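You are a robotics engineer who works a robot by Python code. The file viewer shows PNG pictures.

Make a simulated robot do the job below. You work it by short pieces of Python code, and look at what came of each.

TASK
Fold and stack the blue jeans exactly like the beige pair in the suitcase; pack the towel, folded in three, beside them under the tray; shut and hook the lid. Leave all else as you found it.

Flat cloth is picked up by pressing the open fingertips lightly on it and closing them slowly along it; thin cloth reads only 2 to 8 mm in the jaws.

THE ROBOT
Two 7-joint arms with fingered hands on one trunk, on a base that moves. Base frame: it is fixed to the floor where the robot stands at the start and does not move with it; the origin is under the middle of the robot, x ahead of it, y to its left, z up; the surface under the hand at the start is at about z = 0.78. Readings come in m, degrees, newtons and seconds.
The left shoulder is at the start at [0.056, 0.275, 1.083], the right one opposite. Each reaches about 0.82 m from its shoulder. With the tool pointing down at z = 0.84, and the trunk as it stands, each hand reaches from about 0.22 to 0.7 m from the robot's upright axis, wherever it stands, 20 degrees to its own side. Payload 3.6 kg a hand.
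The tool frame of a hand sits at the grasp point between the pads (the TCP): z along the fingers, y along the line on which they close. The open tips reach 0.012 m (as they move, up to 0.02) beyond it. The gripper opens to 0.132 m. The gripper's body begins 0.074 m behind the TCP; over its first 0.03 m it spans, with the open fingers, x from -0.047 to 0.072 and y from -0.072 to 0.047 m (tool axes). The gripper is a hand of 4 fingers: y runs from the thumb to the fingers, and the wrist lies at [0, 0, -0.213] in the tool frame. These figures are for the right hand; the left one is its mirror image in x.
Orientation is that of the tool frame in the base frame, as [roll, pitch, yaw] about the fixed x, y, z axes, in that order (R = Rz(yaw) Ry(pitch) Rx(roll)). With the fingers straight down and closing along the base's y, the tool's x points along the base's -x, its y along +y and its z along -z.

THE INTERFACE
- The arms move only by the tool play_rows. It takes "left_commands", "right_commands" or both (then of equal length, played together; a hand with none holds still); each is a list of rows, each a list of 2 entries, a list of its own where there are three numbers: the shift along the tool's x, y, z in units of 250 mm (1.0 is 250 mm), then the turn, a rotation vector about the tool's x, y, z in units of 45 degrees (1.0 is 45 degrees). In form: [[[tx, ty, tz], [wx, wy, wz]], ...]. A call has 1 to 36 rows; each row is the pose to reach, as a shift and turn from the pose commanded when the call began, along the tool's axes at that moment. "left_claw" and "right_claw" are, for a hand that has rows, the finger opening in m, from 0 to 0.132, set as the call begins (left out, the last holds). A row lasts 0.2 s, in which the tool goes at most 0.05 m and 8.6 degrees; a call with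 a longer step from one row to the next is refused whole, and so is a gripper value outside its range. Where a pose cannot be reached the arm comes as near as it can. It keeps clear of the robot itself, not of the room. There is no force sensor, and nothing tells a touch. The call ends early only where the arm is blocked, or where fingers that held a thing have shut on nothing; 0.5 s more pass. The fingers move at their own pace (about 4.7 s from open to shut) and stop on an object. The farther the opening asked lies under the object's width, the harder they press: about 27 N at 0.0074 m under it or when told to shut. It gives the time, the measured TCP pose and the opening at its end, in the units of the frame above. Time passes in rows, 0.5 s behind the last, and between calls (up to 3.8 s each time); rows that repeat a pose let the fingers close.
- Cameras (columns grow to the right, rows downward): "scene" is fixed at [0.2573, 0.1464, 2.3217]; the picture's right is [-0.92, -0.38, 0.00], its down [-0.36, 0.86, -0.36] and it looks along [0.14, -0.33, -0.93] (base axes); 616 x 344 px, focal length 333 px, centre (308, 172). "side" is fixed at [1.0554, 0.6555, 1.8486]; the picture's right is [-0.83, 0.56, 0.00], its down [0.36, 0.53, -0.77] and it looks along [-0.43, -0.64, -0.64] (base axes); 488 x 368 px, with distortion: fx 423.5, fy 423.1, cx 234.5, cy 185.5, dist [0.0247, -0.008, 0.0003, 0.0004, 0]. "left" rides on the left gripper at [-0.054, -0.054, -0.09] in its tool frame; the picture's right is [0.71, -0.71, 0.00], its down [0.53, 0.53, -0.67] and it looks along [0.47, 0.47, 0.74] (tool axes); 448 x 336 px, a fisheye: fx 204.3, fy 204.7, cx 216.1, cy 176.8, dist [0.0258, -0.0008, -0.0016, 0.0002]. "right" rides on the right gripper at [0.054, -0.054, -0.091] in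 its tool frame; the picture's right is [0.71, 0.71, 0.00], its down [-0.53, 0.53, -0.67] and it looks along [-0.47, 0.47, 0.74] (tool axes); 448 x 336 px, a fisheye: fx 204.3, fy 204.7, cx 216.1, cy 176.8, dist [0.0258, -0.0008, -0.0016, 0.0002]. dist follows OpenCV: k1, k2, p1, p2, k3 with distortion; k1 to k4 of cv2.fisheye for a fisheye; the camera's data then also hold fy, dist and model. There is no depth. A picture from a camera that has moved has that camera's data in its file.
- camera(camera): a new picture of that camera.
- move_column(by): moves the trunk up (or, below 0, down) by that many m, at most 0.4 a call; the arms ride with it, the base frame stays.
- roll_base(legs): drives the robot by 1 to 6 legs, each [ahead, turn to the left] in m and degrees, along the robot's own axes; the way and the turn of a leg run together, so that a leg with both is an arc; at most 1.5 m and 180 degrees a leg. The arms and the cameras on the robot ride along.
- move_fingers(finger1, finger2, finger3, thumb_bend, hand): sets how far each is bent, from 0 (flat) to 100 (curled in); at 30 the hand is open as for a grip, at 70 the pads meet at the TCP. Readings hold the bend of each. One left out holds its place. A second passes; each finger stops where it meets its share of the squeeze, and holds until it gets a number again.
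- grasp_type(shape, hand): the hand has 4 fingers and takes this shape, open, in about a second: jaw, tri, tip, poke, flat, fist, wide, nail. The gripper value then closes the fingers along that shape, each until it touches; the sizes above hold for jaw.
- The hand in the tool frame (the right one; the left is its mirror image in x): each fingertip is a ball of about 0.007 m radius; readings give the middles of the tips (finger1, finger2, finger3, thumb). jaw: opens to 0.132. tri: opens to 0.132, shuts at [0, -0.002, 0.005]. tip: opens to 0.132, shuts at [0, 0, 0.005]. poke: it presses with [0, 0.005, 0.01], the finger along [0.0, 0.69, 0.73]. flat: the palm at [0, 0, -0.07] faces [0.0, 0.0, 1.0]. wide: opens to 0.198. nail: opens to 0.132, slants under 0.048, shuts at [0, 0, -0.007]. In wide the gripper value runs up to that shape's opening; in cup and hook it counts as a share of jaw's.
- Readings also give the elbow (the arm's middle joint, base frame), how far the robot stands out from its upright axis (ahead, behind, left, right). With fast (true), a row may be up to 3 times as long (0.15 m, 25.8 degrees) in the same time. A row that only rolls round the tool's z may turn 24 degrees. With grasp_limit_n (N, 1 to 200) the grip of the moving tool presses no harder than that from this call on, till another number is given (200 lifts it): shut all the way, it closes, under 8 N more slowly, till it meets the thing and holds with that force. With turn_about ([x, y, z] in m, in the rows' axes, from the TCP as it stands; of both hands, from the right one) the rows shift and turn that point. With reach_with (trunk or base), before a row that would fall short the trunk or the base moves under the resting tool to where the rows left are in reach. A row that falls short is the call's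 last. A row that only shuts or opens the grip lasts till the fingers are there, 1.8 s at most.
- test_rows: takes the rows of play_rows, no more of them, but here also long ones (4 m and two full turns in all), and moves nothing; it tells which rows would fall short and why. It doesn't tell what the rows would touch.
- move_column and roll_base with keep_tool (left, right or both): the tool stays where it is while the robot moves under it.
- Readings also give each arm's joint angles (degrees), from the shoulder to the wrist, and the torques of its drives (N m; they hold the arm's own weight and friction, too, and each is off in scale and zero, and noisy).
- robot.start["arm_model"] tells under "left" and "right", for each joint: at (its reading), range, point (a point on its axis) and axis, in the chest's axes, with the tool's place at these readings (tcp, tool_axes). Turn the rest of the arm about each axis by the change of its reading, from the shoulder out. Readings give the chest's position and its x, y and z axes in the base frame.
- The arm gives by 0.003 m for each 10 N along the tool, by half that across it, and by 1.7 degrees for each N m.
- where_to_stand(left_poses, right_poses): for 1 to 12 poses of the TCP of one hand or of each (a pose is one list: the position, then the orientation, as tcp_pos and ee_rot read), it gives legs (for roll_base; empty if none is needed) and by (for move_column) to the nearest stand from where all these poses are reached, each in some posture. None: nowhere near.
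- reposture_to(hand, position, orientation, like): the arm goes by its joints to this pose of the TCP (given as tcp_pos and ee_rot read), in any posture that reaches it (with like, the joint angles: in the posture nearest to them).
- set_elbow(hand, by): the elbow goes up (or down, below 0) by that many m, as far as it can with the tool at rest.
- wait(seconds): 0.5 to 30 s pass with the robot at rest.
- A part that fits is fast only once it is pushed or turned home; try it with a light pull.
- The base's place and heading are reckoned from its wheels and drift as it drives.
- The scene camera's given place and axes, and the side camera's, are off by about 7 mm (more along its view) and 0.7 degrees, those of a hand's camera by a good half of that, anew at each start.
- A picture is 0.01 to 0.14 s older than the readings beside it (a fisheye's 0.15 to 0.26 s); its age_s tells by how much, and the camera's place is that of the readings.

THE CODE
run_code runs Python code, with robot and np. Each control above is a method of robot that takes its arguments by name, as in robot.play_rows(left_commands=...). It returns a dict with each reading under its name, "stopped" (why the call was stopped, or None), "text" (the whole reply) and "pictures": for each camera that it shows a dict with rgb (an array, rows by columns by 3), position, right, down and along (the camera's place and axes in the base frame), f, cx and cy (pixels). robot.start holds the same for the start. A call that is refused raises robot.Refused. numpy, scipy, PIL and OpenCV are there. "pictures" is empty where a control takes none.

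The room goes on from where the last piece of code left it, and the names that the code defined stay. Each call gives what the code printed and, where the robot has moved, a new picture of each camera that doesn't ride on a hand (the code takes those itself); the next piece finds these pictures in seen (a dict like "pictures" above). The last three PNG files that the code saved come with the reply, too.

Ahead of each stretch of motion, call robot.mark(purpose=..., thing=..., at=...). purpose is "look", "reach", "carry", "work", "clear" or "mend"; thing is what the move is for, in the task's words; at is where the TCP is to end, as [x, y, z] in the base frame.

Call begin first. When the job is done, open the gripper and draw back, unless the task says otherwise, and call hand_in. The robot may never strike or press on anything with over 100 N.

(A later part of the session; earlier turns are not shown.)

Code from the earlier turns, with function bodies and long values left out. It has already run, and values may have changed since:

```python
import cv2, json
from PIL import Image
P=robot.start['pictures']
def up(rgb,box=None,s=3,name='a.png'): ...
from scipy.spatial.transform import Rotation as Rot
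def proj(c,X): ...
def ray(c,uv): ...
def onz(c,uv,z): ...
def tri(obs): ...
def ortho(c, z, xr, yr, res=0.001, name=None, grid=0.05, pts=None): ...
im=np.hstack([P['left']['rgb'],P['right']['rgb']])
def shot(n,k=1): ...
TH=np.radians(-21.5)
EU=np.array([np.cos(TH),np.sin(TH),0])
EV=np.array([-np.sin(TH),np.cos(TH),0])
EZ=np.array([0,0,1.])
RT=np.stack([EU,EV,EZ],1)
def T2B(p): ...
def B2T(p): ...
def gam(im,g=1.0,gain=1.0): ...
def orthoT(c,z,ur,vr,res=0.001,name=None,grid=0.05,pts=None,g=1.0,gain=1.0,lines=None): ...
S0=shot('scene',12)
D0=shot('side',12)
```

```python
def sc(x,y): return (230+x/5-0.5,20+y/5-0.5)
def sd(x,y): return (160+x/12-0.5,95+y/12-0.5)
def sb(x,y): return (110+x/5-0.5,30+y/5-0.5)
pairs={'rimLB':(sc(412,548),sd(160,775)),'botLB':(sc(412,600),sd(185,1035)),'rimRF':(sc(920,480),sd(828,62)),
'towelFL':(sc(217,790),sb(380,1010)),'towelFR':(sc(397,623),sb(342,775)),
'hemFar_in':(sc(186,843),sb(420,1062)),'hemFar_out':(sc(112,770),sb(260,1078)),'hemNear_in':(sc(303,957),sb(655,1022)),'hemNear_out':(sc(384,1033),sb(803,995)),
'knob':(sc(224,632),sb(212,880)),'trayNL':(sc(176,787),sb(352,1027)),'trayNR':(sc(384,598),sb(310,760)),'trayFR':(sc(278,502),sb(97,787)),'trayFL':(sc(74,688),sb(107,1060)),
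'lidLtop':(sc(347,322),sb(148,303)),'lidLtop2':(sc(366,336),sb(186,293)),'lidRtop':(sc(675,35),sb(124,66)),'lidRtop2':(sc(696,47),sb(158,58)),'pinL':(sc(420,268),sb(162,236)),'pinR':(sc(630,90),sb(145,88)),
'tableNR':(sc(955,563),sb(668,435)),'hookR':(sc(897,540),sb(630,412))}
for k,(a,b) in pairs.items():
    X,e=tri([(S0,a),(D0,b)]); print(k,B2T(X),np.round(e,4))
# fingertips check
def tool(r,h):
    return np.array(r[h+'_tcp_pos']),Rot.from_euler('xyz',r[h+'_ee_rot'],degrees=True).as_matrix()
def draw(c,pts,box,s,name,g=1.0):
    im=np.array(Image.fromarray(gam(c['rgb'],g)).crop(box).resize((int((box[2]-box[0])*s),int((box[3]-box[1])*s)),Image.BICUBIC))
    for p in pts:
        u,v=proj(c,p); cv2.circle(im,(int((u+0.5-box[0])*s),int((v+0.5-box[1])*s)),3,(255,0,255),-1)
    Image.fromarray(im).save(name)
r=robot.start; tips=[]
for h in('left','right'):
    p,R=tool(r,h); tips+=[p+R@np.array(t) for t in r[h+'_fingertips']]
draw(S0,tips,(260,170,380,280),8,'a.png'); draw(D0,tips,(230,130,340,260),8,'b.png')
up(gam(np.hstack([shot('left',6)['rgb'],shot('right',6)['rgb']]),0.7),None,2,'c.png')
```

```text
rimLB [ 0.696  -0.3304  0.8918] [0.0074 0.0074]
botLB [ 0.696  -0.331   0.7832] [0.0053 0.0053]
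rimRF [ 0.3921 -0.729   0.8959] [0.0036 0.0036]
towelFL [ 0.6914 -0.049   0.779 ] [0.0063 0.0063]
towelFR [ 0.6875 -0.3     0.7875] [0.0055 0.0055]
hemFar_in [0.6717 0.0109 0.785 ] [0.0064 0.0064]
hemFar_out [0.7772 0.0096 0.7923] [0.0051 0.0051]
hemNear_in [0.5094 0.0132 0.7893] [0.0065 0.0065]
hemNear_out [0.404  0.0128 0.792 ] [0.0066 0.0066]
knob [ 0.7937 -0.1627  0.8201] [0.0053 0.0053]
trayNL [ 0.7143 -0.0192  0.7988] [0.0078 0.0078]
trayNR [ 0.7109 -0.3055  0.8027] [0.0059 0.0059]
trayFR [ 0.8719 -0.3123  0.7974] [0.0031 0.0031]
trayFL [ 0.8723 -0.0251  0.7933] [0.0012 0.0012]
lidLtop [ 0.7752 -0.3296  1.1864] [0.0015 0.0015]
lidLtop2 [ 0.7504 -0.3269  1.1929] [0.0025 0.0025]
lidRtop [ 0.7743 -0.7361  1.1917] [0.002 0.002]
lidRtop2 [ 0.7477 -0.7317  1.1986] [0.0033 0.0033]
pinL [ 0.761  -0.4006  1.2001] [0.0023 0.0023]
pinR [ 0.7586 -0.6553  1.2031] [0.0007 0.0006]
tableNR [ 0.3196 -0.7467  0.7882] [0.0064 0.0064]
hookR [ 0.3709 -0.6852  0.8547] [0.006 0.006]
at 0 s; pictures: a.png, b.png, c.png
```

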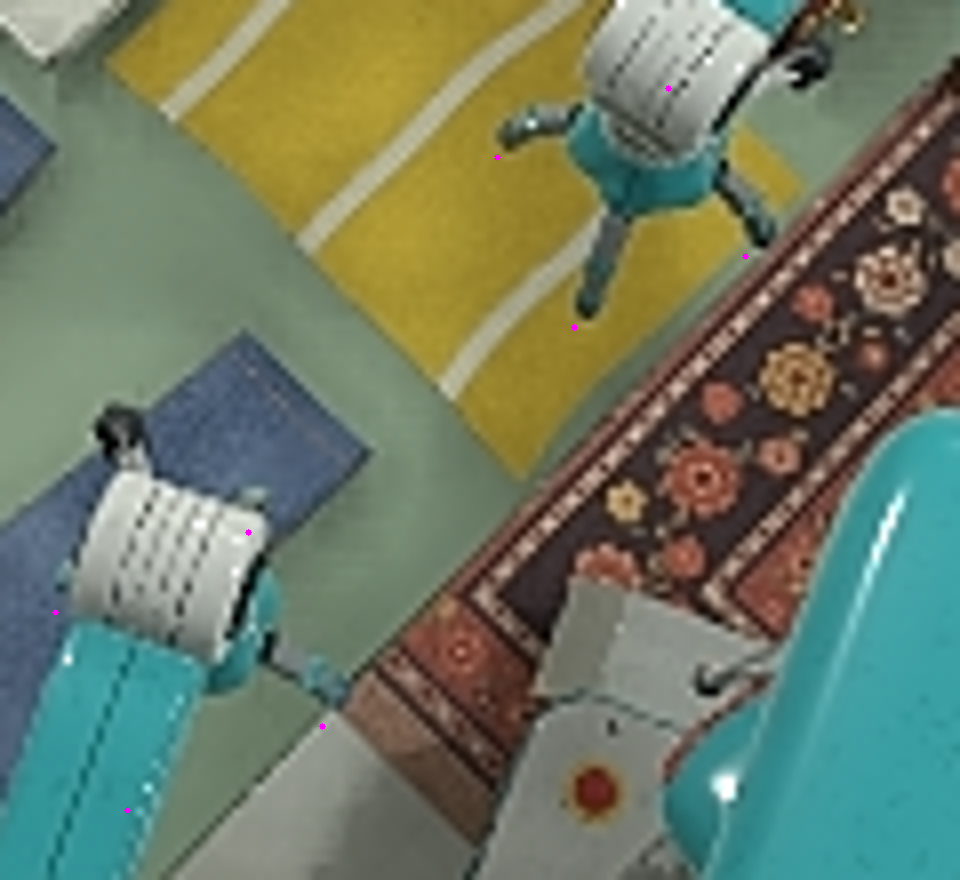

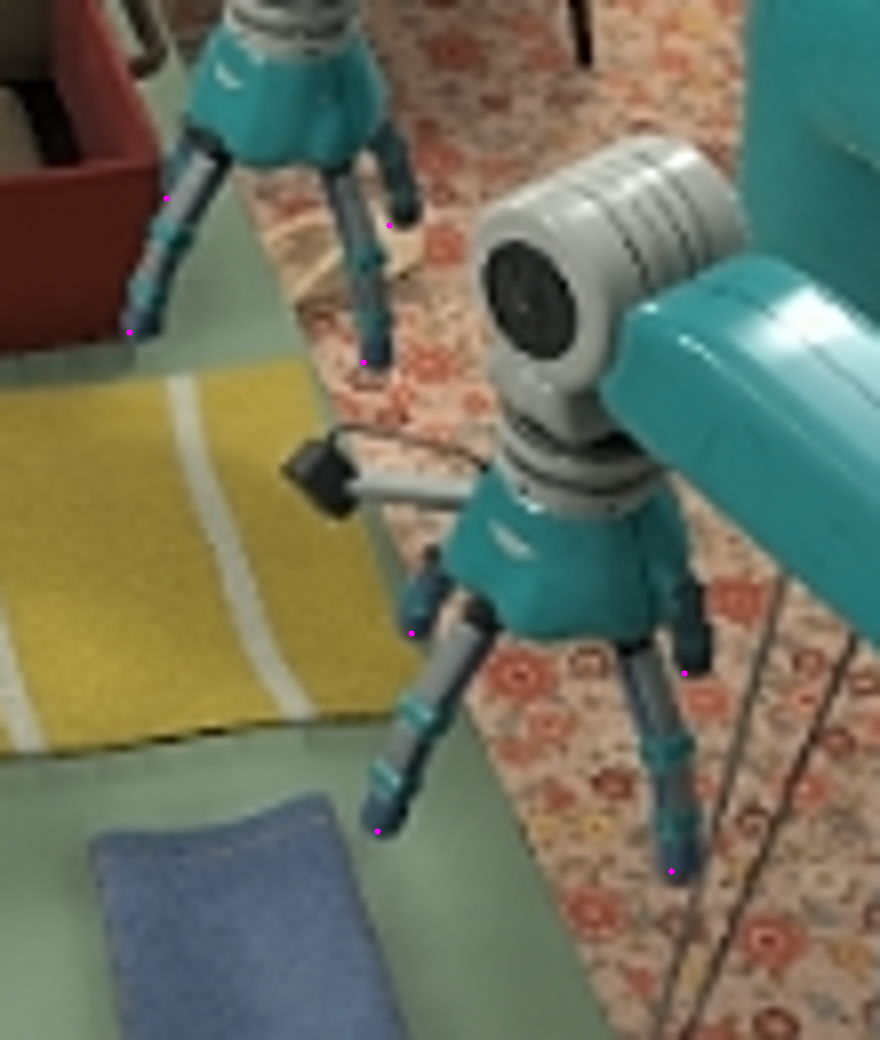

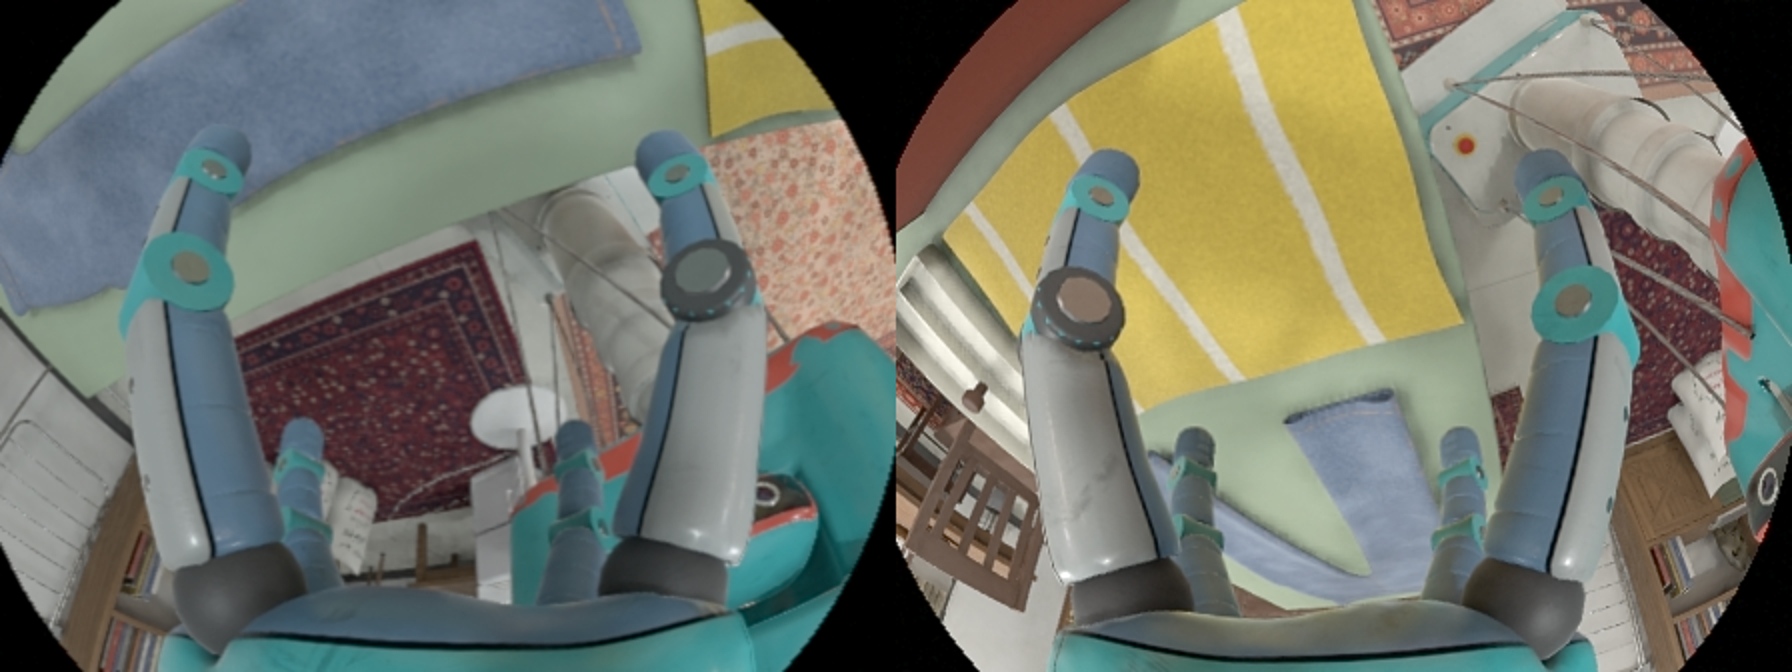

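```python
from scipy.spatial.transform import Slerp
ST={'r':robot.start}
CMD={h:tool(robot.start,h) for h in('left','right')}
def Rdown(yawT,tilt=None):
    # tool z down; yawT: turn (deg) of the standard pose (tool y along table v) about the vertical
    R=RT@Rot.from_euler('z',yawT,degrees=True).as_matrix()@np.diag([-1.,1,-1])
    if tilt is not None: R=Rot.from_rotvec(T2B(np.radians(tilt))).as_matrix()@R
    return R
def ang(Ra,Rb): return np.degrees(np.linalg.norm(Rot.from_matrix(Ra.T@Rb).as_rotvec()))
def mkrows(h,poses):
    p0,R0=CMD[h]
    return [[(R0.T@(np.asarray(p)-p0)/0.25).tolist(),(Rot.from_matrix(R0.T@R).as_rotvec()/np.radians(45)).tolist()] for p,R in poses]
def ease(n,a=0.25):
    # trapezoid speed profile, n rows
    t=(np.arange(n)+0.5)/n; v=np.minimum(1,np.minimum(t,1-t)/a+0.25) if a>0 else np.ones(n)
    return np.cumsum(v)/v.sum()
def dense(way,smooth=0.0):
    P_=[];R_=[]
    for (pa,Ra),(pb,Rb) in zip(way[:-1],way[1:]):
        m=max(2,int(max(np.linalg.norm(np.asarray(pb)-pa)/0.002,ang(Ra,Rb)/0.35)))
        sl=Slerp([0,1],Rot.from_matrix([Ra,Rb]))
        for t in np.arange(m)/m: P_.append(np.asarray(pa)*(1-t)+np.asarray(pb)*t); R_.append(sl(t).as_matrix())
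    P_.append(np.asarray(way[-1][0],float)); R_.append(way[-1][1]); P_=np.array(P_)
    if smooth>0:
        k=int(smooth/0.002); Q=P_.copy()
        for i in range(len(P_)):
            w=min(k,i,len(P_)-1-i); Q[i]=P_[i-w:i+w+1].mean(0)
        P_=Q
    return P_,R_
def path(h,way,step=0.04,astep=7.5,n=None,smooth=0.03,a=0.25,start=None):
    way=[start or CMD[h]]+[(np.asarray(p,float),R) for p,R in way]
    P_,R_=dense(way,smooth)
    d=np.maximum(np.linalg.norm(np.diff(P_,axis=0),axis=1)/step,np.array([ang(x,y) for x,y in zip(R_[:-1],R_[1:])])/astep)+1e-9
    s=np.r_[0,np.cumsum(d)]
    if n is None:
        n=max(1,int(np.ceil(s[-1])))
        while np.diff(np.r_[0,ease(n,a)]).max()*s[-1]>1.0: n+=1
    out=[]
    for f in ease(n,a):
        x=np.interp(f*s[-1],s,np.arange(len(s))); i=min(int(x),len(s)-2); t=min(1,x-i)
        out.append((P_[i]*(1-t)+P_[i+1]*t,Slerp([0,1],Rot.from_matrix([R_[i],R_[i+1]]))(t).as_matrix()))
    out[-1]=way[-1]
    return out
def status(r,hs=('left','right')):
    for h in hs:
        p,R=tool(r,h); print(h,'T',B2T(p),'err',(B2T(p-CMD[h][0])*1000).round(1),'rot err %.1f'%ang(R,CMD[h][1]),'w',r[h+'_width'],'elbT',B2T(r[h+'_elbow']).round(3),'q',r[h+'_joint angles'])
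    print('t',r['time_s'],'stopped',r['stopped'],'base',r.get('robot x, y, heading'),'chest',r.get('chest position'))
LOG=[]
def play(L=None,R=None,lc=None,rc=None,quiet=False,**kw):
    a={}
    if L is not None and R is not None:
        n=max(len(L),len(R)); L=L+[L[-1]]*(n-len(L)); R=R+[R[-1]]*(n-len(R))
    if L is not None: a['left_commands']=mkrows('left',L)
    if R is not None: a['right_commands']=mkrows('right',R)
    if lc is not None: a['left_claw']=lc
    if rc is not None: a['right_claw']=rc
    r=robot.play_rows(**a,**kw); ST['r']=r; LOG.append(r)
    if L is not None: CMD['left']=(np.array(L[-1][0],float),L[-1][1])
    if R is not None: CMD['right']=(np.array(R[-1][0],float),R[-1][1])
    if r['stopped']: print('STOPPED:',r['stopped'])
    if not quiet: status(r,[h for h,x in(('left',L),('right',R)) if x is not None])
    return r
def test(L=None,R=None,**kw):
    a={}
    if L is not None and R is not None:
        n=max(len(L),len(R)); L=L+[L[-1]]*(n-len(L)); R=R+[R[-1]]*(n-len(R))
    if L is not None: a['left_commands']=mkrows('left',L)
    if R is not None: a['right_commands']=mkrows('right',R)
    r=robot.test_rows(**a,**kw); print(r['text']); return r
def sync(r=None,hs=('left','right')):
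    r=r or ST['r']; ST['r']=r
    for h in hs: CMD[h]=tool(r,h)
# predicted view
def camat(h,p,R):
    c=dict(P[h]); sx=1 if h=='right' else -1
    p0,R0=tool(robot.start,h)
    c['position']=p+R@R0.T@(P[h]['position']-p0)
    for k in('right','down','along'): c[k]=R@R0.T@P[h][k]
    return c
pl=T2B([0.51,-0.45,0.965]); Rl=Rdown(10)
c=camat('right',pl,Rl)
print(B2T(c['position']))
print(proj(c,T2B(np.array([[0.43,-0.34,0.81],[0.66,-0.34,0.81],[0.66,-0.54,0.81],[0.43,-0.54,0.81]]))))
pp=path('right',[(T2B([0.42,-0.24,0.98]),Rdown(18)),(pl,Rl)])
print(len(pp)); test(R=pp)
```

```text
[ 0.4658 -0.5121  1.0552]
[[307.4227 123.5007]
 [181.4383 190.3125]
 [ 91.132  106.4633]
 [228.9579 -12.6352]]
10
every row is in reach
right fingertips at the last pose, as now bent (base frame): [[0.238, -0.594, 0.959], [0.323, -0.537, 0.959], [0.379, -0.622, 0.959], [0.294, -0.679, 0.959]]
at 0 s; pictures: scene, side
```

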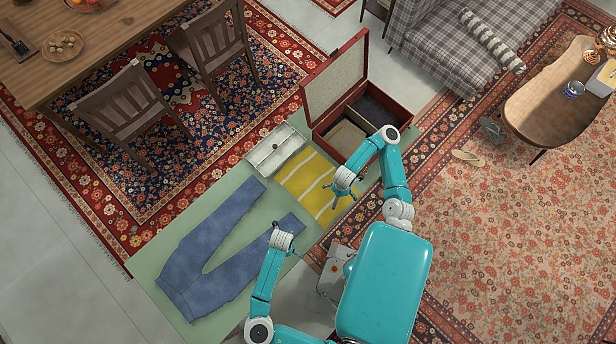

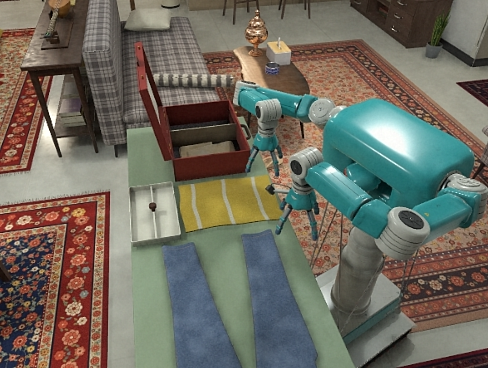

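```python
Rl=Rdown(21.5); pl=T2B([0.545,-0.475,0.975])
c=camat('right',pl,Rl); print(B2T(c['position']))
print(proj(c,T2B(np.array([[0.43,-0.34,0.81],[0.66,-0.34,0.81],[0.66,-0.54,0.81],[0.43,-0.54,0.81]]))))
robot.mark(purpose='look',thing='beige pair in the suitcase',at=pl.tolist())
pp=path('right',[(T2B([0.43,-0.25,0.975]),Rl),(pl,Rl)])
r=play(R=pp)
H1=shot('right',8)
up(gam(H1['rgb'],0.7,1.2),None,3,'a.png')
orthoT(H1,0.815,(0.36,0.74),(-0.62,-0.28),0.0004,'b.png',0.05,g=0.8,gain=1.5)
```

```text
[ 0.514  -0.5446  1.0652]
[[317.3818 140.8406]
 [186.2929 183.6332]
 [116.2787  82.483 ]
 [286.0934   5.8572]]
right T [ 0.5444 -0.4774  0.975 ] err [-0.6 -2.4  0. ] rot err 0.5 w 0.1319 elbT [ 0.251 -0.505  1.203] q [33.9, 119.3, -43.0, 85.5, -60.9, 82.1, 75.1]
t 3.4 stopped None base [-0.0012, -0.0013, 0.1] chest [0.0245, 0.0153, 1.0636]
at 3 s; pictures: scene, side, a.png, b.png
```

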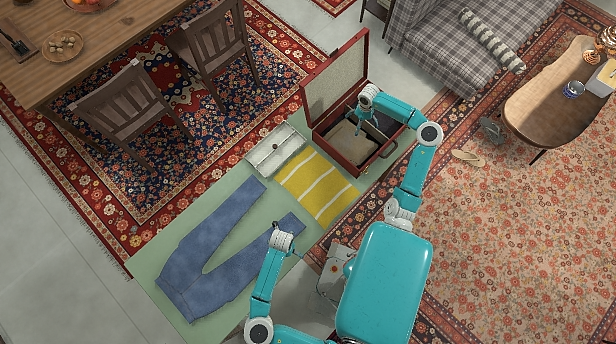

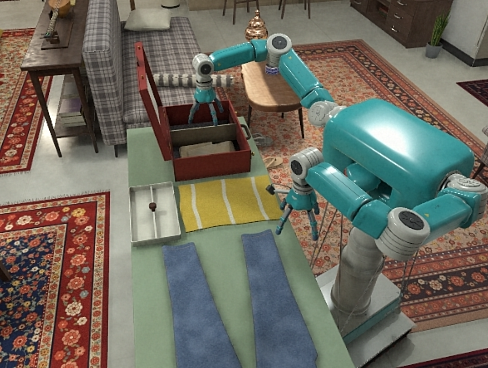

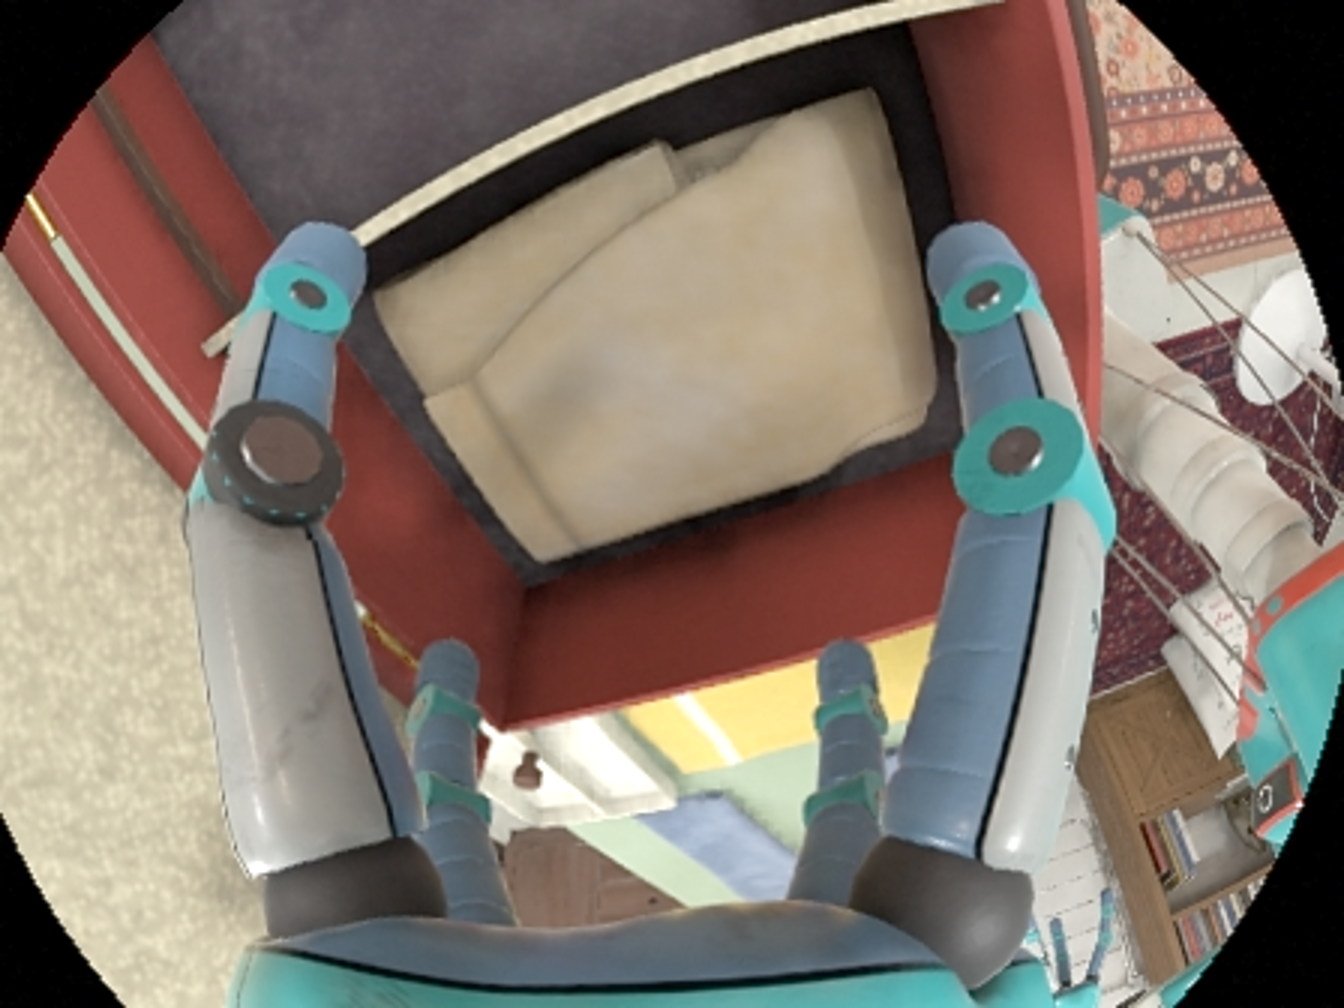

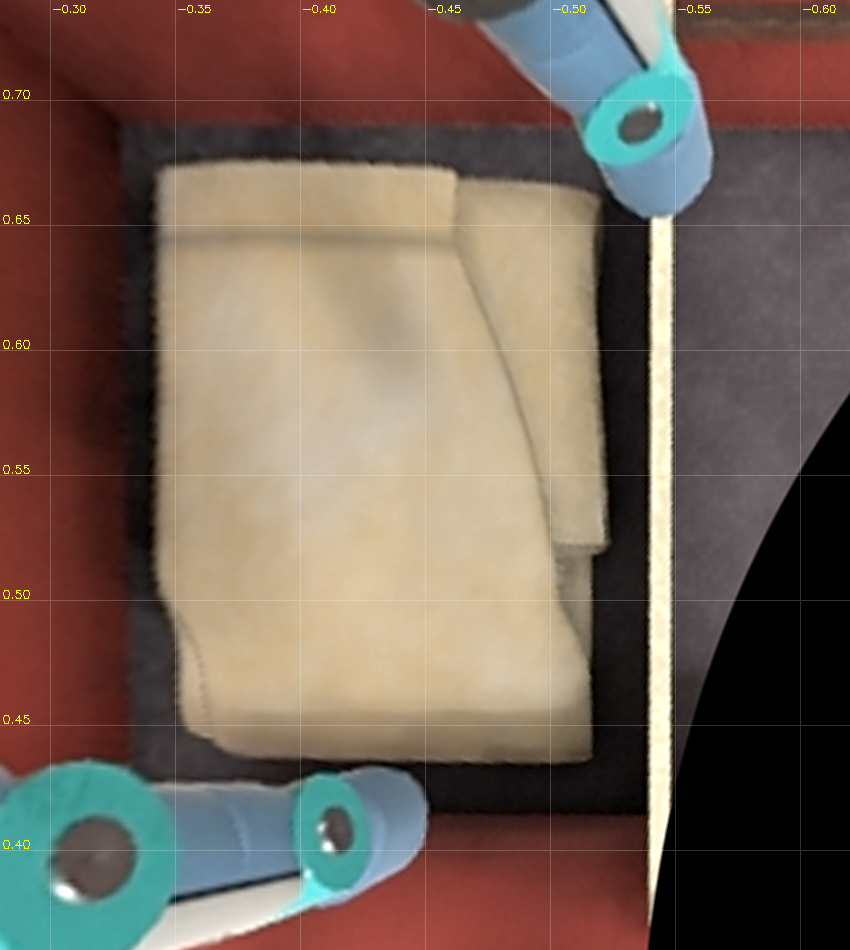

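```python
def pose6(pT,R): return T2B(pT).tolist()+Rot.from_matrix(R).as_euler('xyz',degrees=True).tolist()
Rg=Rdown(-90)
r=robot.where_to_stand(left_poses=[pose6([0.74,0.56,0.795],Rg),pose6([0.45,0.56,0.81],Rg)],right_poses=[pose6([0.76,0.09,0.795],Rg),pose6([0.42,0.09,0.81],Rg)])
print(r['text'])
S1=shot('scene',10); D1=shot('side',10)
up(gam(D1['rgb'],0.7),(270,170,450,368),6,'a.png')
orthoT(S1,0.80,(0.28,0.75),(-0.8,-0.25),0.0005,'b.png',0.05,g=0.7,gain=1.3)
up(gam(S1['rgb'],0.7),(200,200,460,344),6,'c.png')
```

```text
legs: [[0.0, 18.4], [0.2372, 0.0], [0.0, -33.4]]
by: 0.0
at 3 s; pictures: scene, side, a.png, b.png, c.png
```

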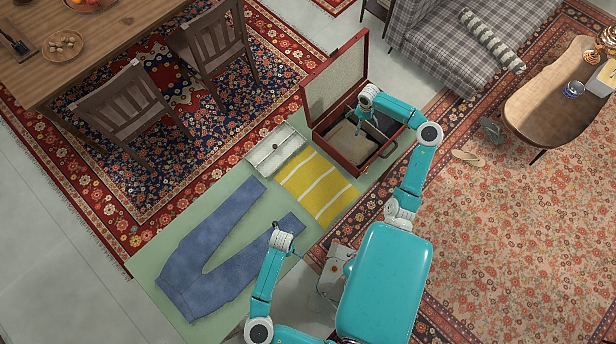

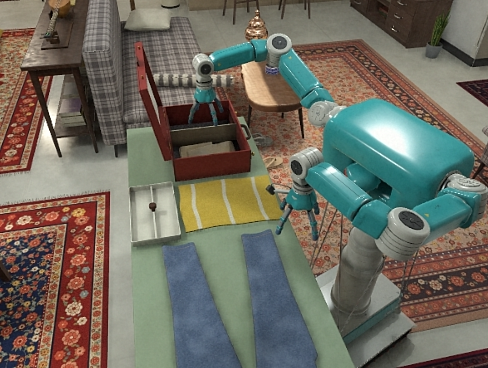

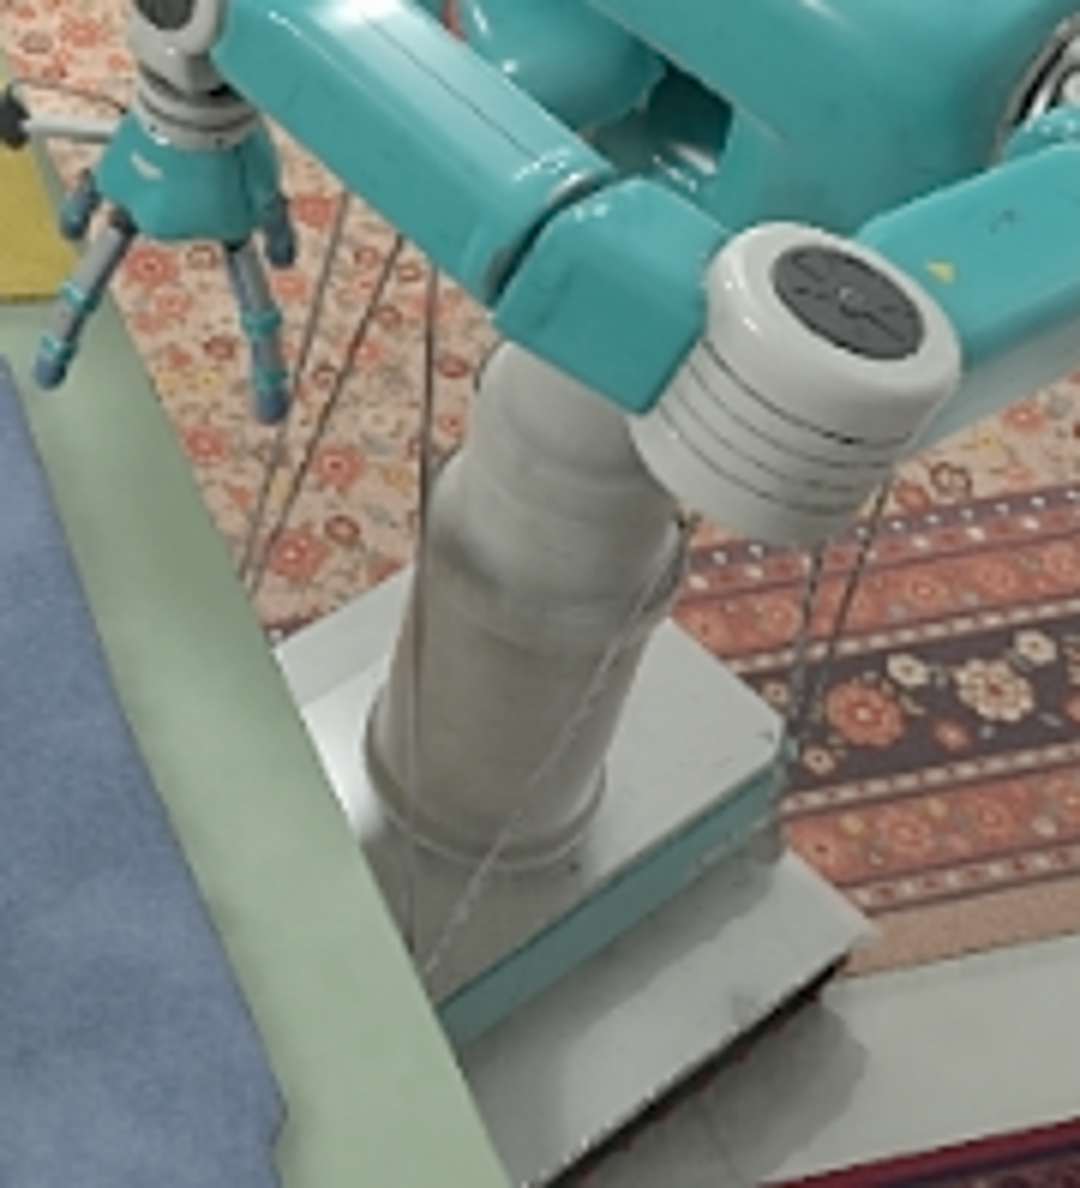

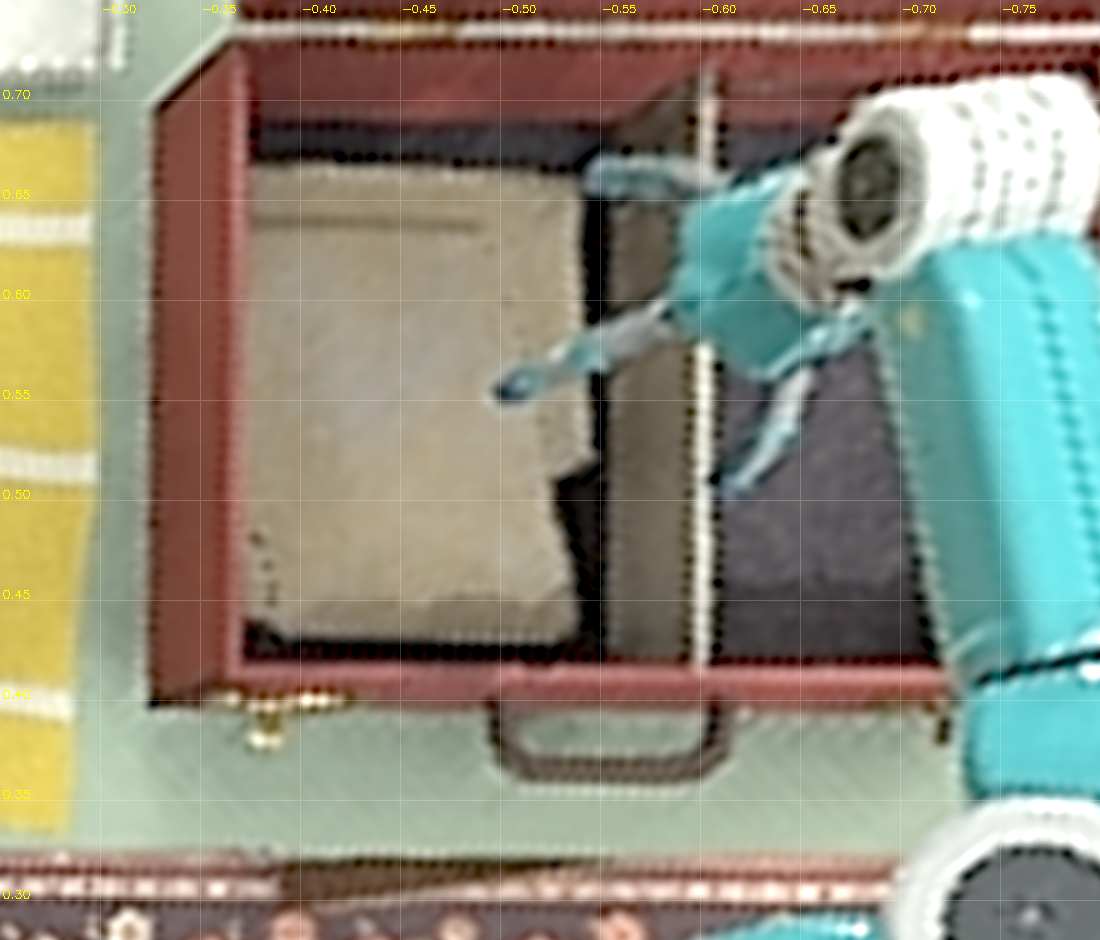

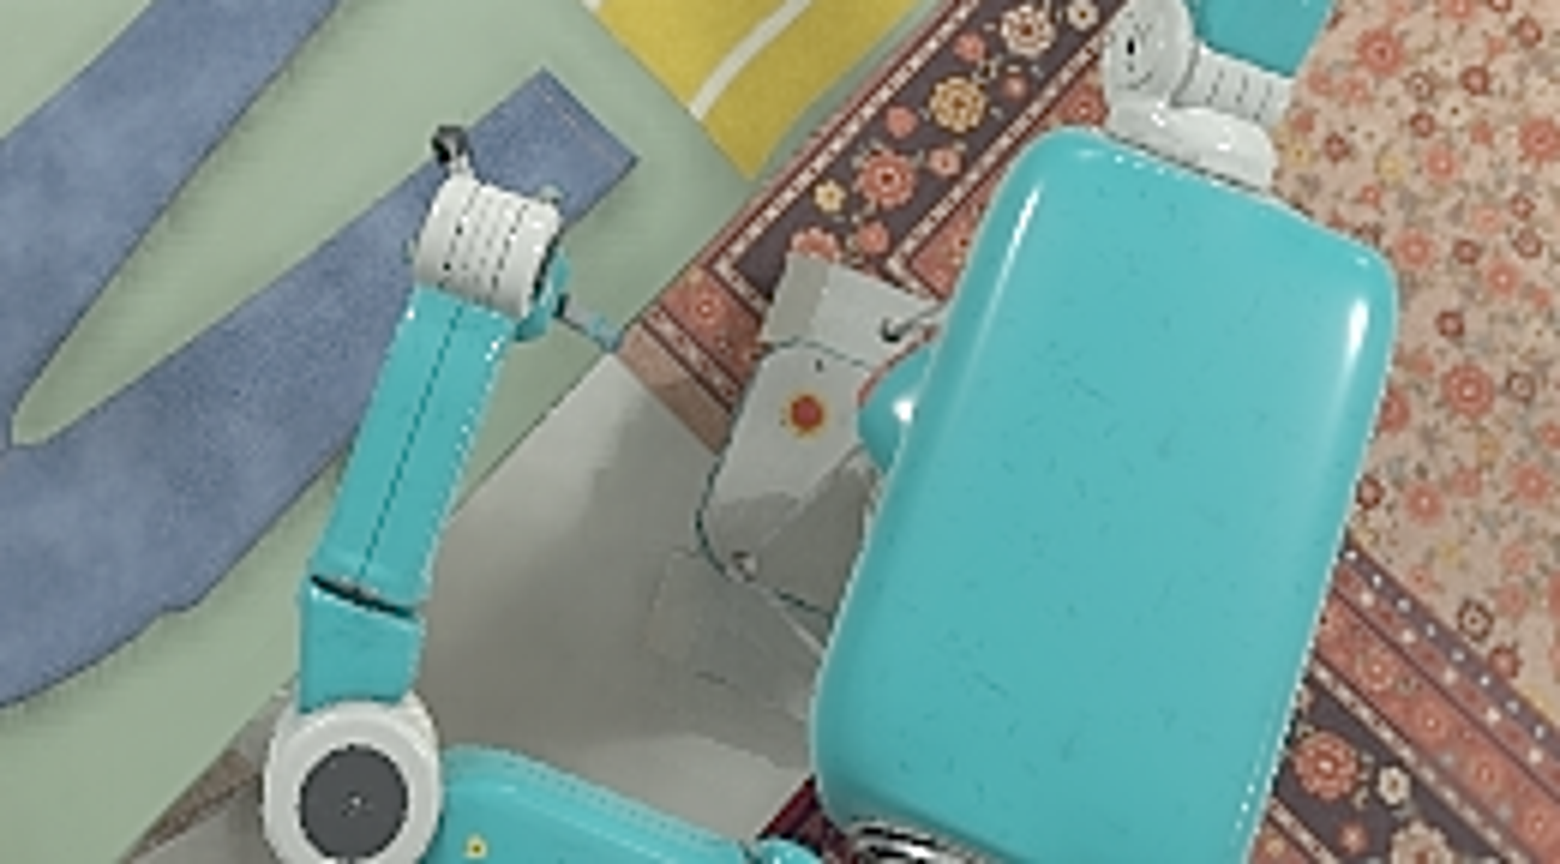

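```python
r=ST['r']
HL0=shot('left',8)
def tipsW(r,h):
    p,R=tool(r,h); return [p+R@np.array(t) for t in r[h+'_fingertips']]
def drawballs(c,pts,rad,s,g=0.7):
    im=np.array(Image.fromarray(gam(c['rgb'],g)).resize((int(c['rgb'].shape[1]*s),int(c['rgb'].shape[0]*s)),Image.BICUBIC))
    for p in pts:
        d=p-c['position']; d/=np.linalg.norm(d); a=np.cross(d,[0.3,0.5,0.2]); a/=np.linalg.norm(a); b=np.cross(d,a)
        ring=np.array([p+rad*(np.cos(t)*a+np.sin(t)*b) for t in np.linspace(0,2*np.pi,40)])
        uv=((proj(c,ring)+0.5)*s).astype(np.int32); cv2.polylines(im,[uv],True,(255,0,255),1)
    return im
nom=np.array([[0.073,0,0.005],[0,0.073,0.005],[-0.073,0,0.005],[0,-0.073,0.005]])
p,R=tool(r,'right'); Image.fromarray(drawballs(H1,p+nom@R.T,0.007,3)[150:800]).save('a.png')
p,R=tool(r,'left'); Image.fromarray(drawballs(HL0,p+nom@R.T,0.007,3)[150:800]).save('b.png')
draw(S1,tipsW(r,'right')+tipsW(r,'left'),(260,80,400,280),6,'c.png',0.8)
print(r['right_fingertips'],r['left_fingertips'])
```

```text
[[0.0714, 0.0008, 0.0053], [0.0003, 0.0719, 0.0056], [-0.0722, -0.0003, 0.0047], [0.0002, -0.0733, 0.0063]] [[-0.0728, 0.0003, 0.0053], [0.0006, 0.0734, 0.0048], [0.0727, 0.0, 0.0056], [0.0007, -0.0732, 0.0041]]
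at 3 s; pictures: a.png, b.png, c.png
```

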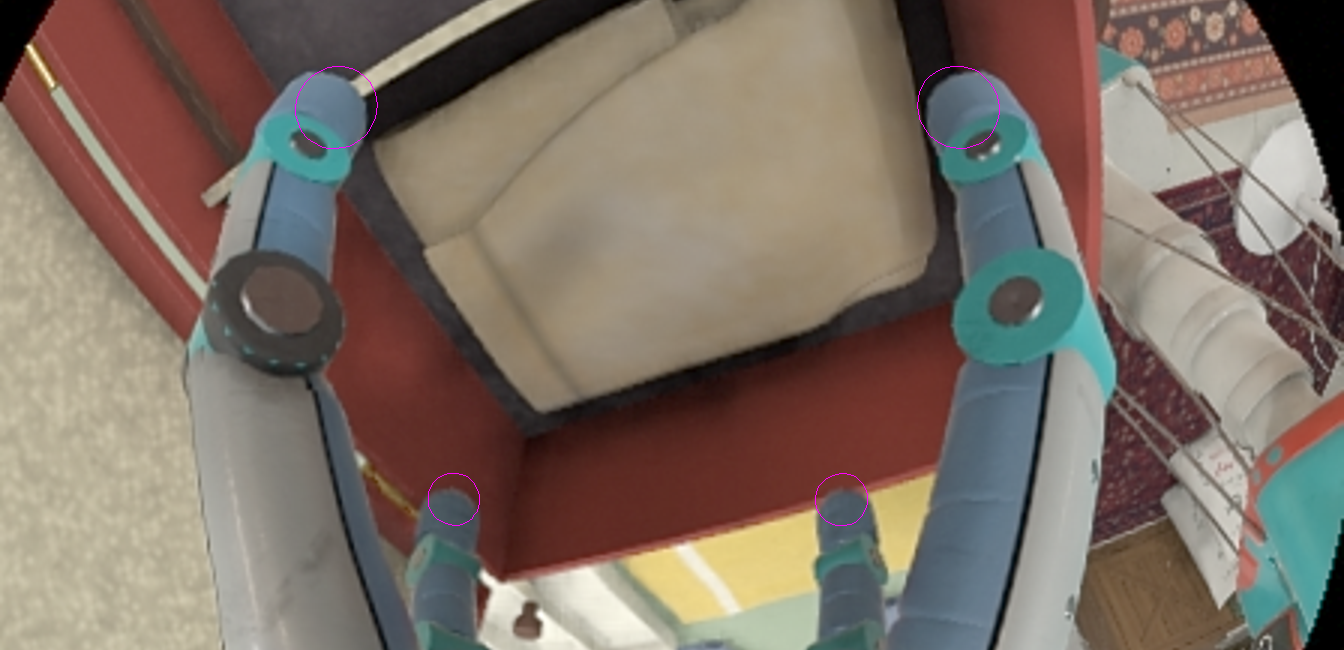

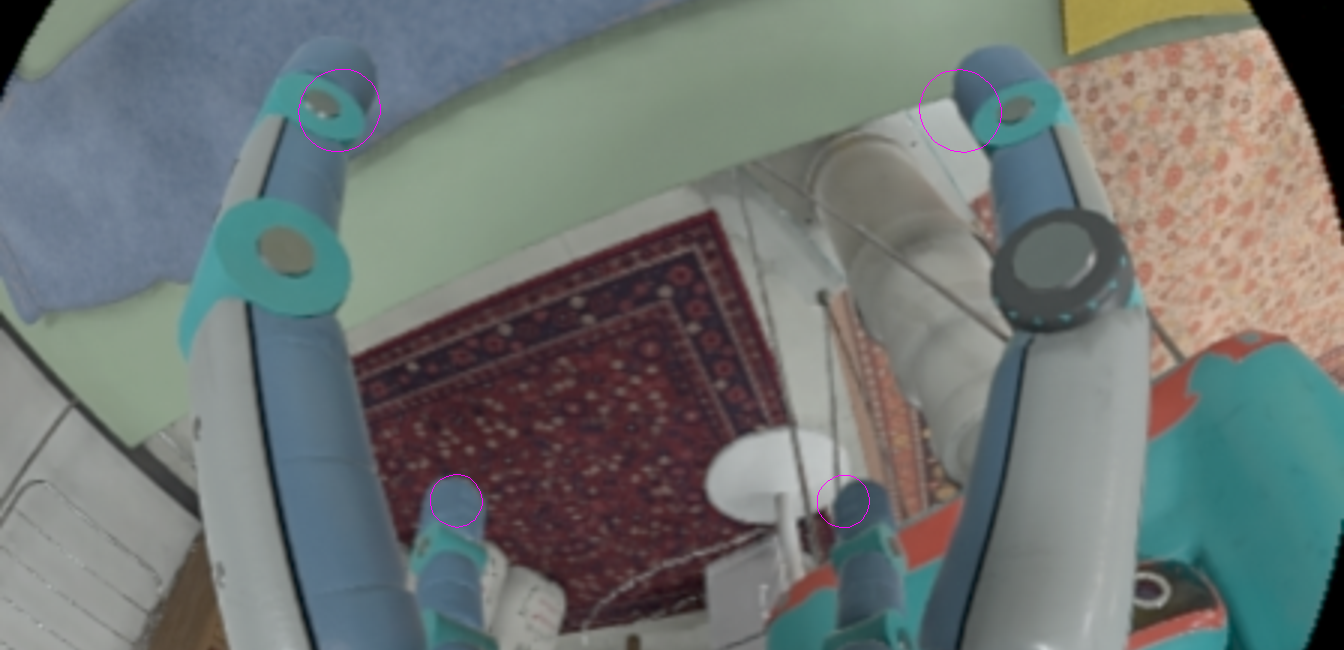

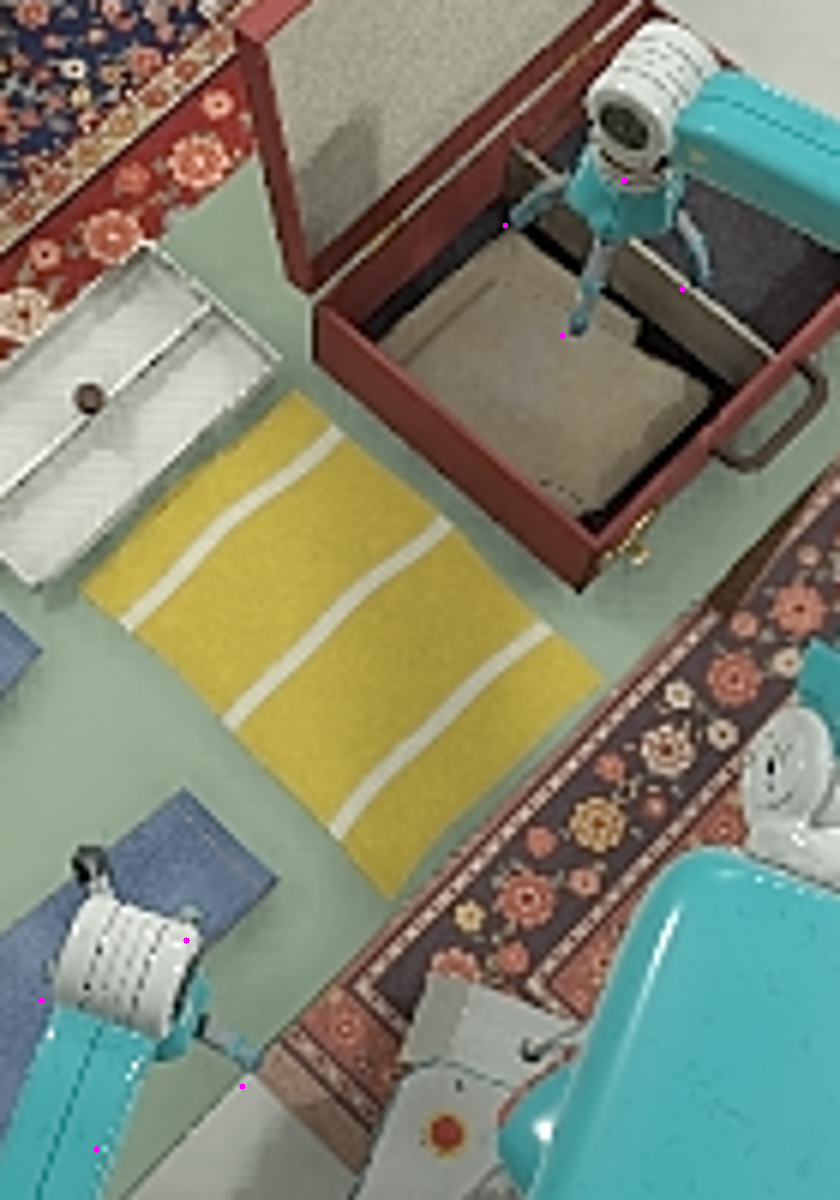

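```python
from scipy.optimize import least_squares
def cr(x0,y0,s): return lambda x,y:(x0+x/s-0.5,y0+y/s-0.5)
def corr(c,x):
    c=dict(c); M=np.stack([c['right'],c['down'],c['along']],1)
    U,_,Vt=np.linalg.svd(M); M=U@Vt
    c['position']=np.asarray(c['position'])+M@x[:3]; M2=M@Rot.from_rotvec(x[3:6]).as_matrix()
    c['right'],c['down'],c['along']=M2[:,0],M2[:,1],M2[:,2]; return c
r0=robot.start; r1=ST['r']
views={'S':('scene',S0,None),'D':('side',D0,None),'R0':('right',P['right'],'R0'),'L0':('left',P['left'],'L0'),'R1':('right',H1,'R1')}
hp={'R0':tool(r0,'right'),'L0':tool(r0,'left'),'R1':tool(r1,'right')}
OBS=[]
def ob(v,n,uv,s=0.6): OBS.append((v,n,np.array(uv),s))
f=cr(0,50,3)
for n,xy in{(0,-1):(324,113),(1,0):(968,113),(-1,0):(448,516),(0,1):(845,517)}.items(): ob('R1',('tip','R1',n),f(*xy),1.5)
for n,xy in{(-1,0):(337,78),(0,-1):(995,86),(0,1):(456,500),(1,0):(862,505)}.items(): ob('L0',('tip','L0',n),f(*xy),1.5)
f=cr(260,170,8)
for k,n,xy in[('R0',(-1,0),(510,138)),('R0',(0,1),(587,307)),('R0',(1,0),(765,237)),('L0',(1,0),(335,693))]: ob('S',('tip',k,n),f(*xy))
f=cr(260,80,6)
for k,n,xy in[('R1',(-1,0),(518,217)),('R1',(0,1),(578,325)),('R1',(1,0),(700,280))]: ob('S',('tip',k,n),f(*xy))
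for n,xy in dict(tNL=(390,897),s1L=(336,833),s2L=(230,723),s3L=(127,625),tFL=(82,588),tFR=(297,390),s3R=(340,430),s2R=(447,522),s1R=(548,628),tNR=(603,685),hNi=(183,790),hNo=(277,880),bFR=(515,232),bH=(640,320),bNR=(712,395),rimLB=(313,303),botLB=(313,360),botLF=(580,592),knob=(89,398)).items(): ob('S',n,f(*xy))
f=cr(230,130,8)
for k,n,xy in[('R0',(-1,0),(143,325)),('R0',(0,1),(377,358)),('R0',(1,0),(405,213)),('L0',(-1,0),(382,822)),('L0',(0,1),(682,868)),('L0',(1,0),(697,660)),('L0',(0,-1),(420,625))]: ob('D',('tip',k,n),f(*xy))
for n,xy in dict(tFL=(380,1010),s3L=(452,992),s2L=(618,968),s1L=(790,948),tFR=(342,775),s3R=(411,771),s2R=(563,748),s1R=(712,736),tNR=(795,725),hNi=(655,1022),hNo=(803,995)).items(): ob('D',n,sb(*xy))
for n,xy in dict(bFR=(240,630),bH=(620,565),bNR=(865,552)).items(): ob('D',n,sd(*xy),1.0)
for k,(a,b) in pairs.items():
    if k in('rimLB','botLB','knob'): ob('D',k,b)
    elif k in('rimRF','hemFar_in','hemFar_out','trayNL','trayNR','trayFR','trayFL','lidLtop','lidLtop2','lidRtop','lidRtop2','pinL','pinR','tableNR','hookR'): ob('S',k,a); ob('D',k,b)
f=cr(-448,0,2)
for n,xy in dict(tNL=(1463,325),s1L=(1377,342),s2L=(1237,380),s2R=(1060,107),s3R=(968,207),tFR=(943,237),hNo=(1393,390),hNi=(1285,418),knob=(975,393)).items(): ob('R0',n,f(*xy),1.0)
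f=cr(0,0,2)
for n,xy in dict(tNL=(712,138),s1L=(707,45),hNo=(640,53),wN=(20,313),tabNL=(90,397)).items(): ob('L0',n,f(*xy),1.0)
ob('S','wN',cr(110,140,5)(400,917))
f=cr(0,0,3)
for n,xy in dict(bFR=(376,292),bH=(662,140),bNR=(870,88),knob=(530,768)).items(): ob('R1',n,f(*xy),1.5)
OBS=[o for o in OBS if o[1]!='tabNL']
names=sorted({o[1] for o in OBS if isinstance(o[1],str)})
X0=np.array([tri([(views[v][1],uv) for v,n,uv,s in OBS if n==k])[0] for k in names])
camk=['scene','side','right','left']; hk=list(hp)
def unpack(x): return dict(zip(camk,x[:24].reshape(4,6))),dict(zip(hk,x[24:24+3*len(hk)].reshape(-1,3))),dict(zip(names,x[24+3*len(hk):].reshape(-1,3)))
def res(x,verbose=False):
    C,Hh,Xs=unpack(x); out=[]; cs={}
    for v,(cn,c,k) in views.items():
        cs[v]=corr(c,C[cn])
        if k: cs[v]['position']=cs[v]['position']+Hh[k]
    for v,n,uv,s in OBS:
        X=Xs[n] if isinstance(n,str) else hp[n[1]][0]+Hh[n[1]]+hp[n[1]][1]@np.array([0.073*n[2][0],0.073*n[2][1],0.004])
        e=proj(cs[v],X)-uv; out+=list(e/s)
        if verbose and np.abs(e/s).max()>1.8: print(v,n,e)
    for cn in camk:
        sp,sr=(np.array([.005,.005,.012]),0.5) if cn in('scene','side') else (np.array([.003,.003,.005]),0.3)
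        out+=list(C[cn][:3]/sp)+list(np.degrees(C[cn][3:])/sr)
    for k in hk: out+=list(Hh[k]/0.002)
    return np.array(out)
sol=least_squares(res,np.r_[np.zeros(24+3*len(hk)),X0.ravel()],loss='soft_l1',x_scale=0.01)
res(sol.x,True); CAL,Hh,Xs=unpack(sol.x)
for k in camk: print(k,CAL[k][:3]*1000,np.degrees(CAL[k][3:]))
print(Hh)
for k in names: print(k,B2T(Xs[k]))
```

```text
R1 ('tip', 'R1', (0, -1)) [2.8913 2.3783]
L0 ('tip', 'L0', (-1, 0)) [ 0.2063 10.0013]
L0 ('tip', 'L0', (0, -1)) [-10.5227   7.5288]
L0 ('tip', 'L0', (1, 0)) [-5.7074 -0.9355]
S ('tip', 'R0', (-1, 0)) [-1.182  0.677]
S ('tip', 'R0', (0, 1)) [-1.0949  0.9416]
S ('tip', 'R0', (1, 0)) [-1.3801  0.5855]
S ('tip', 'L0', (1, 0)) [-0.9302  2.5046]
S ('tip', 'R1', (-1, 0)) [-1.7805 -0.1195]
S ('tip', 'R1', (0, 1)) [-2.136   0.3991]
S ('tip', 'R1', (1, 0)) [-2.0378 -0.0001]
D ('tip', 'R0', (1, 0)) [0.0383 1.1694]
D ('tip', 'L0', (-1, 0)) [1.3237 0.9137]
D ('tip', 'L0', (1, 0)) [0.4899 1.4016]
D ('tip', 'L0', (0, -1)) [0.6496 1.3044]
D s2L [ 0.6971 -1.3416]
D tFR [ 1.1898 -0.1759]
D trayFR [1.0989 0.3128]
S trayFL [ 0.1498 -1.1124]
D trayFL [1.5316 0.5343]
S lidLtop [ 0.1447 -1.1023]
D lidLtop [1.3748 0.5199]
D lidLtop2 [1.1361 0.3577]
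S lidRtop [ 0.2125 -1.2142]
D lidRtop [1.2666 0.5052]
D pinL [1.1895 0.4029]
S pinR [ 0.0564 -1.4936]
D pinR [1.5654 0.7207]
R0 knob [-1.6217  2.5605]
L0 tNL [ 4.1084 -1.6928]
S wN [ 0.3078 -1.6798]
R1 bFR [ 2.7384 -1.5934]
R1 bNR [ 4.6768 -2.3982]
scene [-0.0025  0.0003 -0.0309] [-0.234  -0.0328  0.0422]
side [-1.978  -0.6195  0.5652] [ 0.0674 -0.1668  0.0533]
right [ 0.0913 -1.797  -0.1562] [ 0.0339 -0.013   0.008 ]
left [-0.1819  0.7178  0.1641] [0.0044 0.0096 0.0015]
{'R0': array([-0.0012, -0.0018,  0.0006]), 'L0': array([-0.0007, -0.0013,  0.001 ]), 'R1': array([-0.0012, -0.0005,  0.0001])}
bFR [ 0.6519 -0.5221  0.8157]
bH [ 0.5158 -0.5271  0.8191]
bNR [ 0.429  -0.5199  0.8128]
botLB [ 0.6962 -0.3295  0.7844]
botLF [0.1857 0.2305 2.3217]
hNi [0.5083 0.0183 0.7968]
hNo [0.405  0.0203 0.7987]
hemFar_in [0.6717 0.011  0.7849]
hemFar_out [0.7771 0.0097 0.7923]
hookR [ 0.3709 -0.6851  0.8546]
knob [ 0.7913 -0.1546  0.8302]
lidLtop [ 0.7755 -0.3296  1.1865]
lidLtop2 [ 0.7505 -0.3269  1.1929]
lidRtop [ 0.7746 -0.736   1.1917]
lidRtop2 [ 0.7478 -0.7317  1.1985]
pinL [ 0.7612 -0.4006  1.2001]
pinR [ 0.7589 -0.6552  1.2031]
rimLB [ 0.6947 -0.3264  0.8933]
rimRF [ 0.3922 -0.729   0.8958]
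s1L [ 0.4    -0.0344  0.7942]
s1R [ 0.3922 -0.2861  0.7862]
s2L [ 0.5213 -0.0426  0.796 ]
s2R [ 0.5126 -0.2893  0.7937]
s3L [ 0.6401 -0.0522  0.7821]
s3R [ 0.6335 -0.2863  0.7964]
tFL [ 0.6912 -0.0502  0.7775]
tFR [ 0.6854 -0.288   0.7979]
tNL [ 0.3358 -0.028   0.8001]
tNR [ 0.327  -0.2772  0.7935]
tableNR [ 0.3197 -0.7467  0.7882]
trayFL [ 0.8727 -0.025   0.7934]
trayFR [ 0.8719 -0.3123  0.7974]
trayNL [ 0.7143 -0.0191  0.7987]
trayNR [ 0.7109 -0.3055  0.8027]
wN [0.4762 0.6381 0.8087]
at 3 s; pictures: none, as the robot has not moved
```

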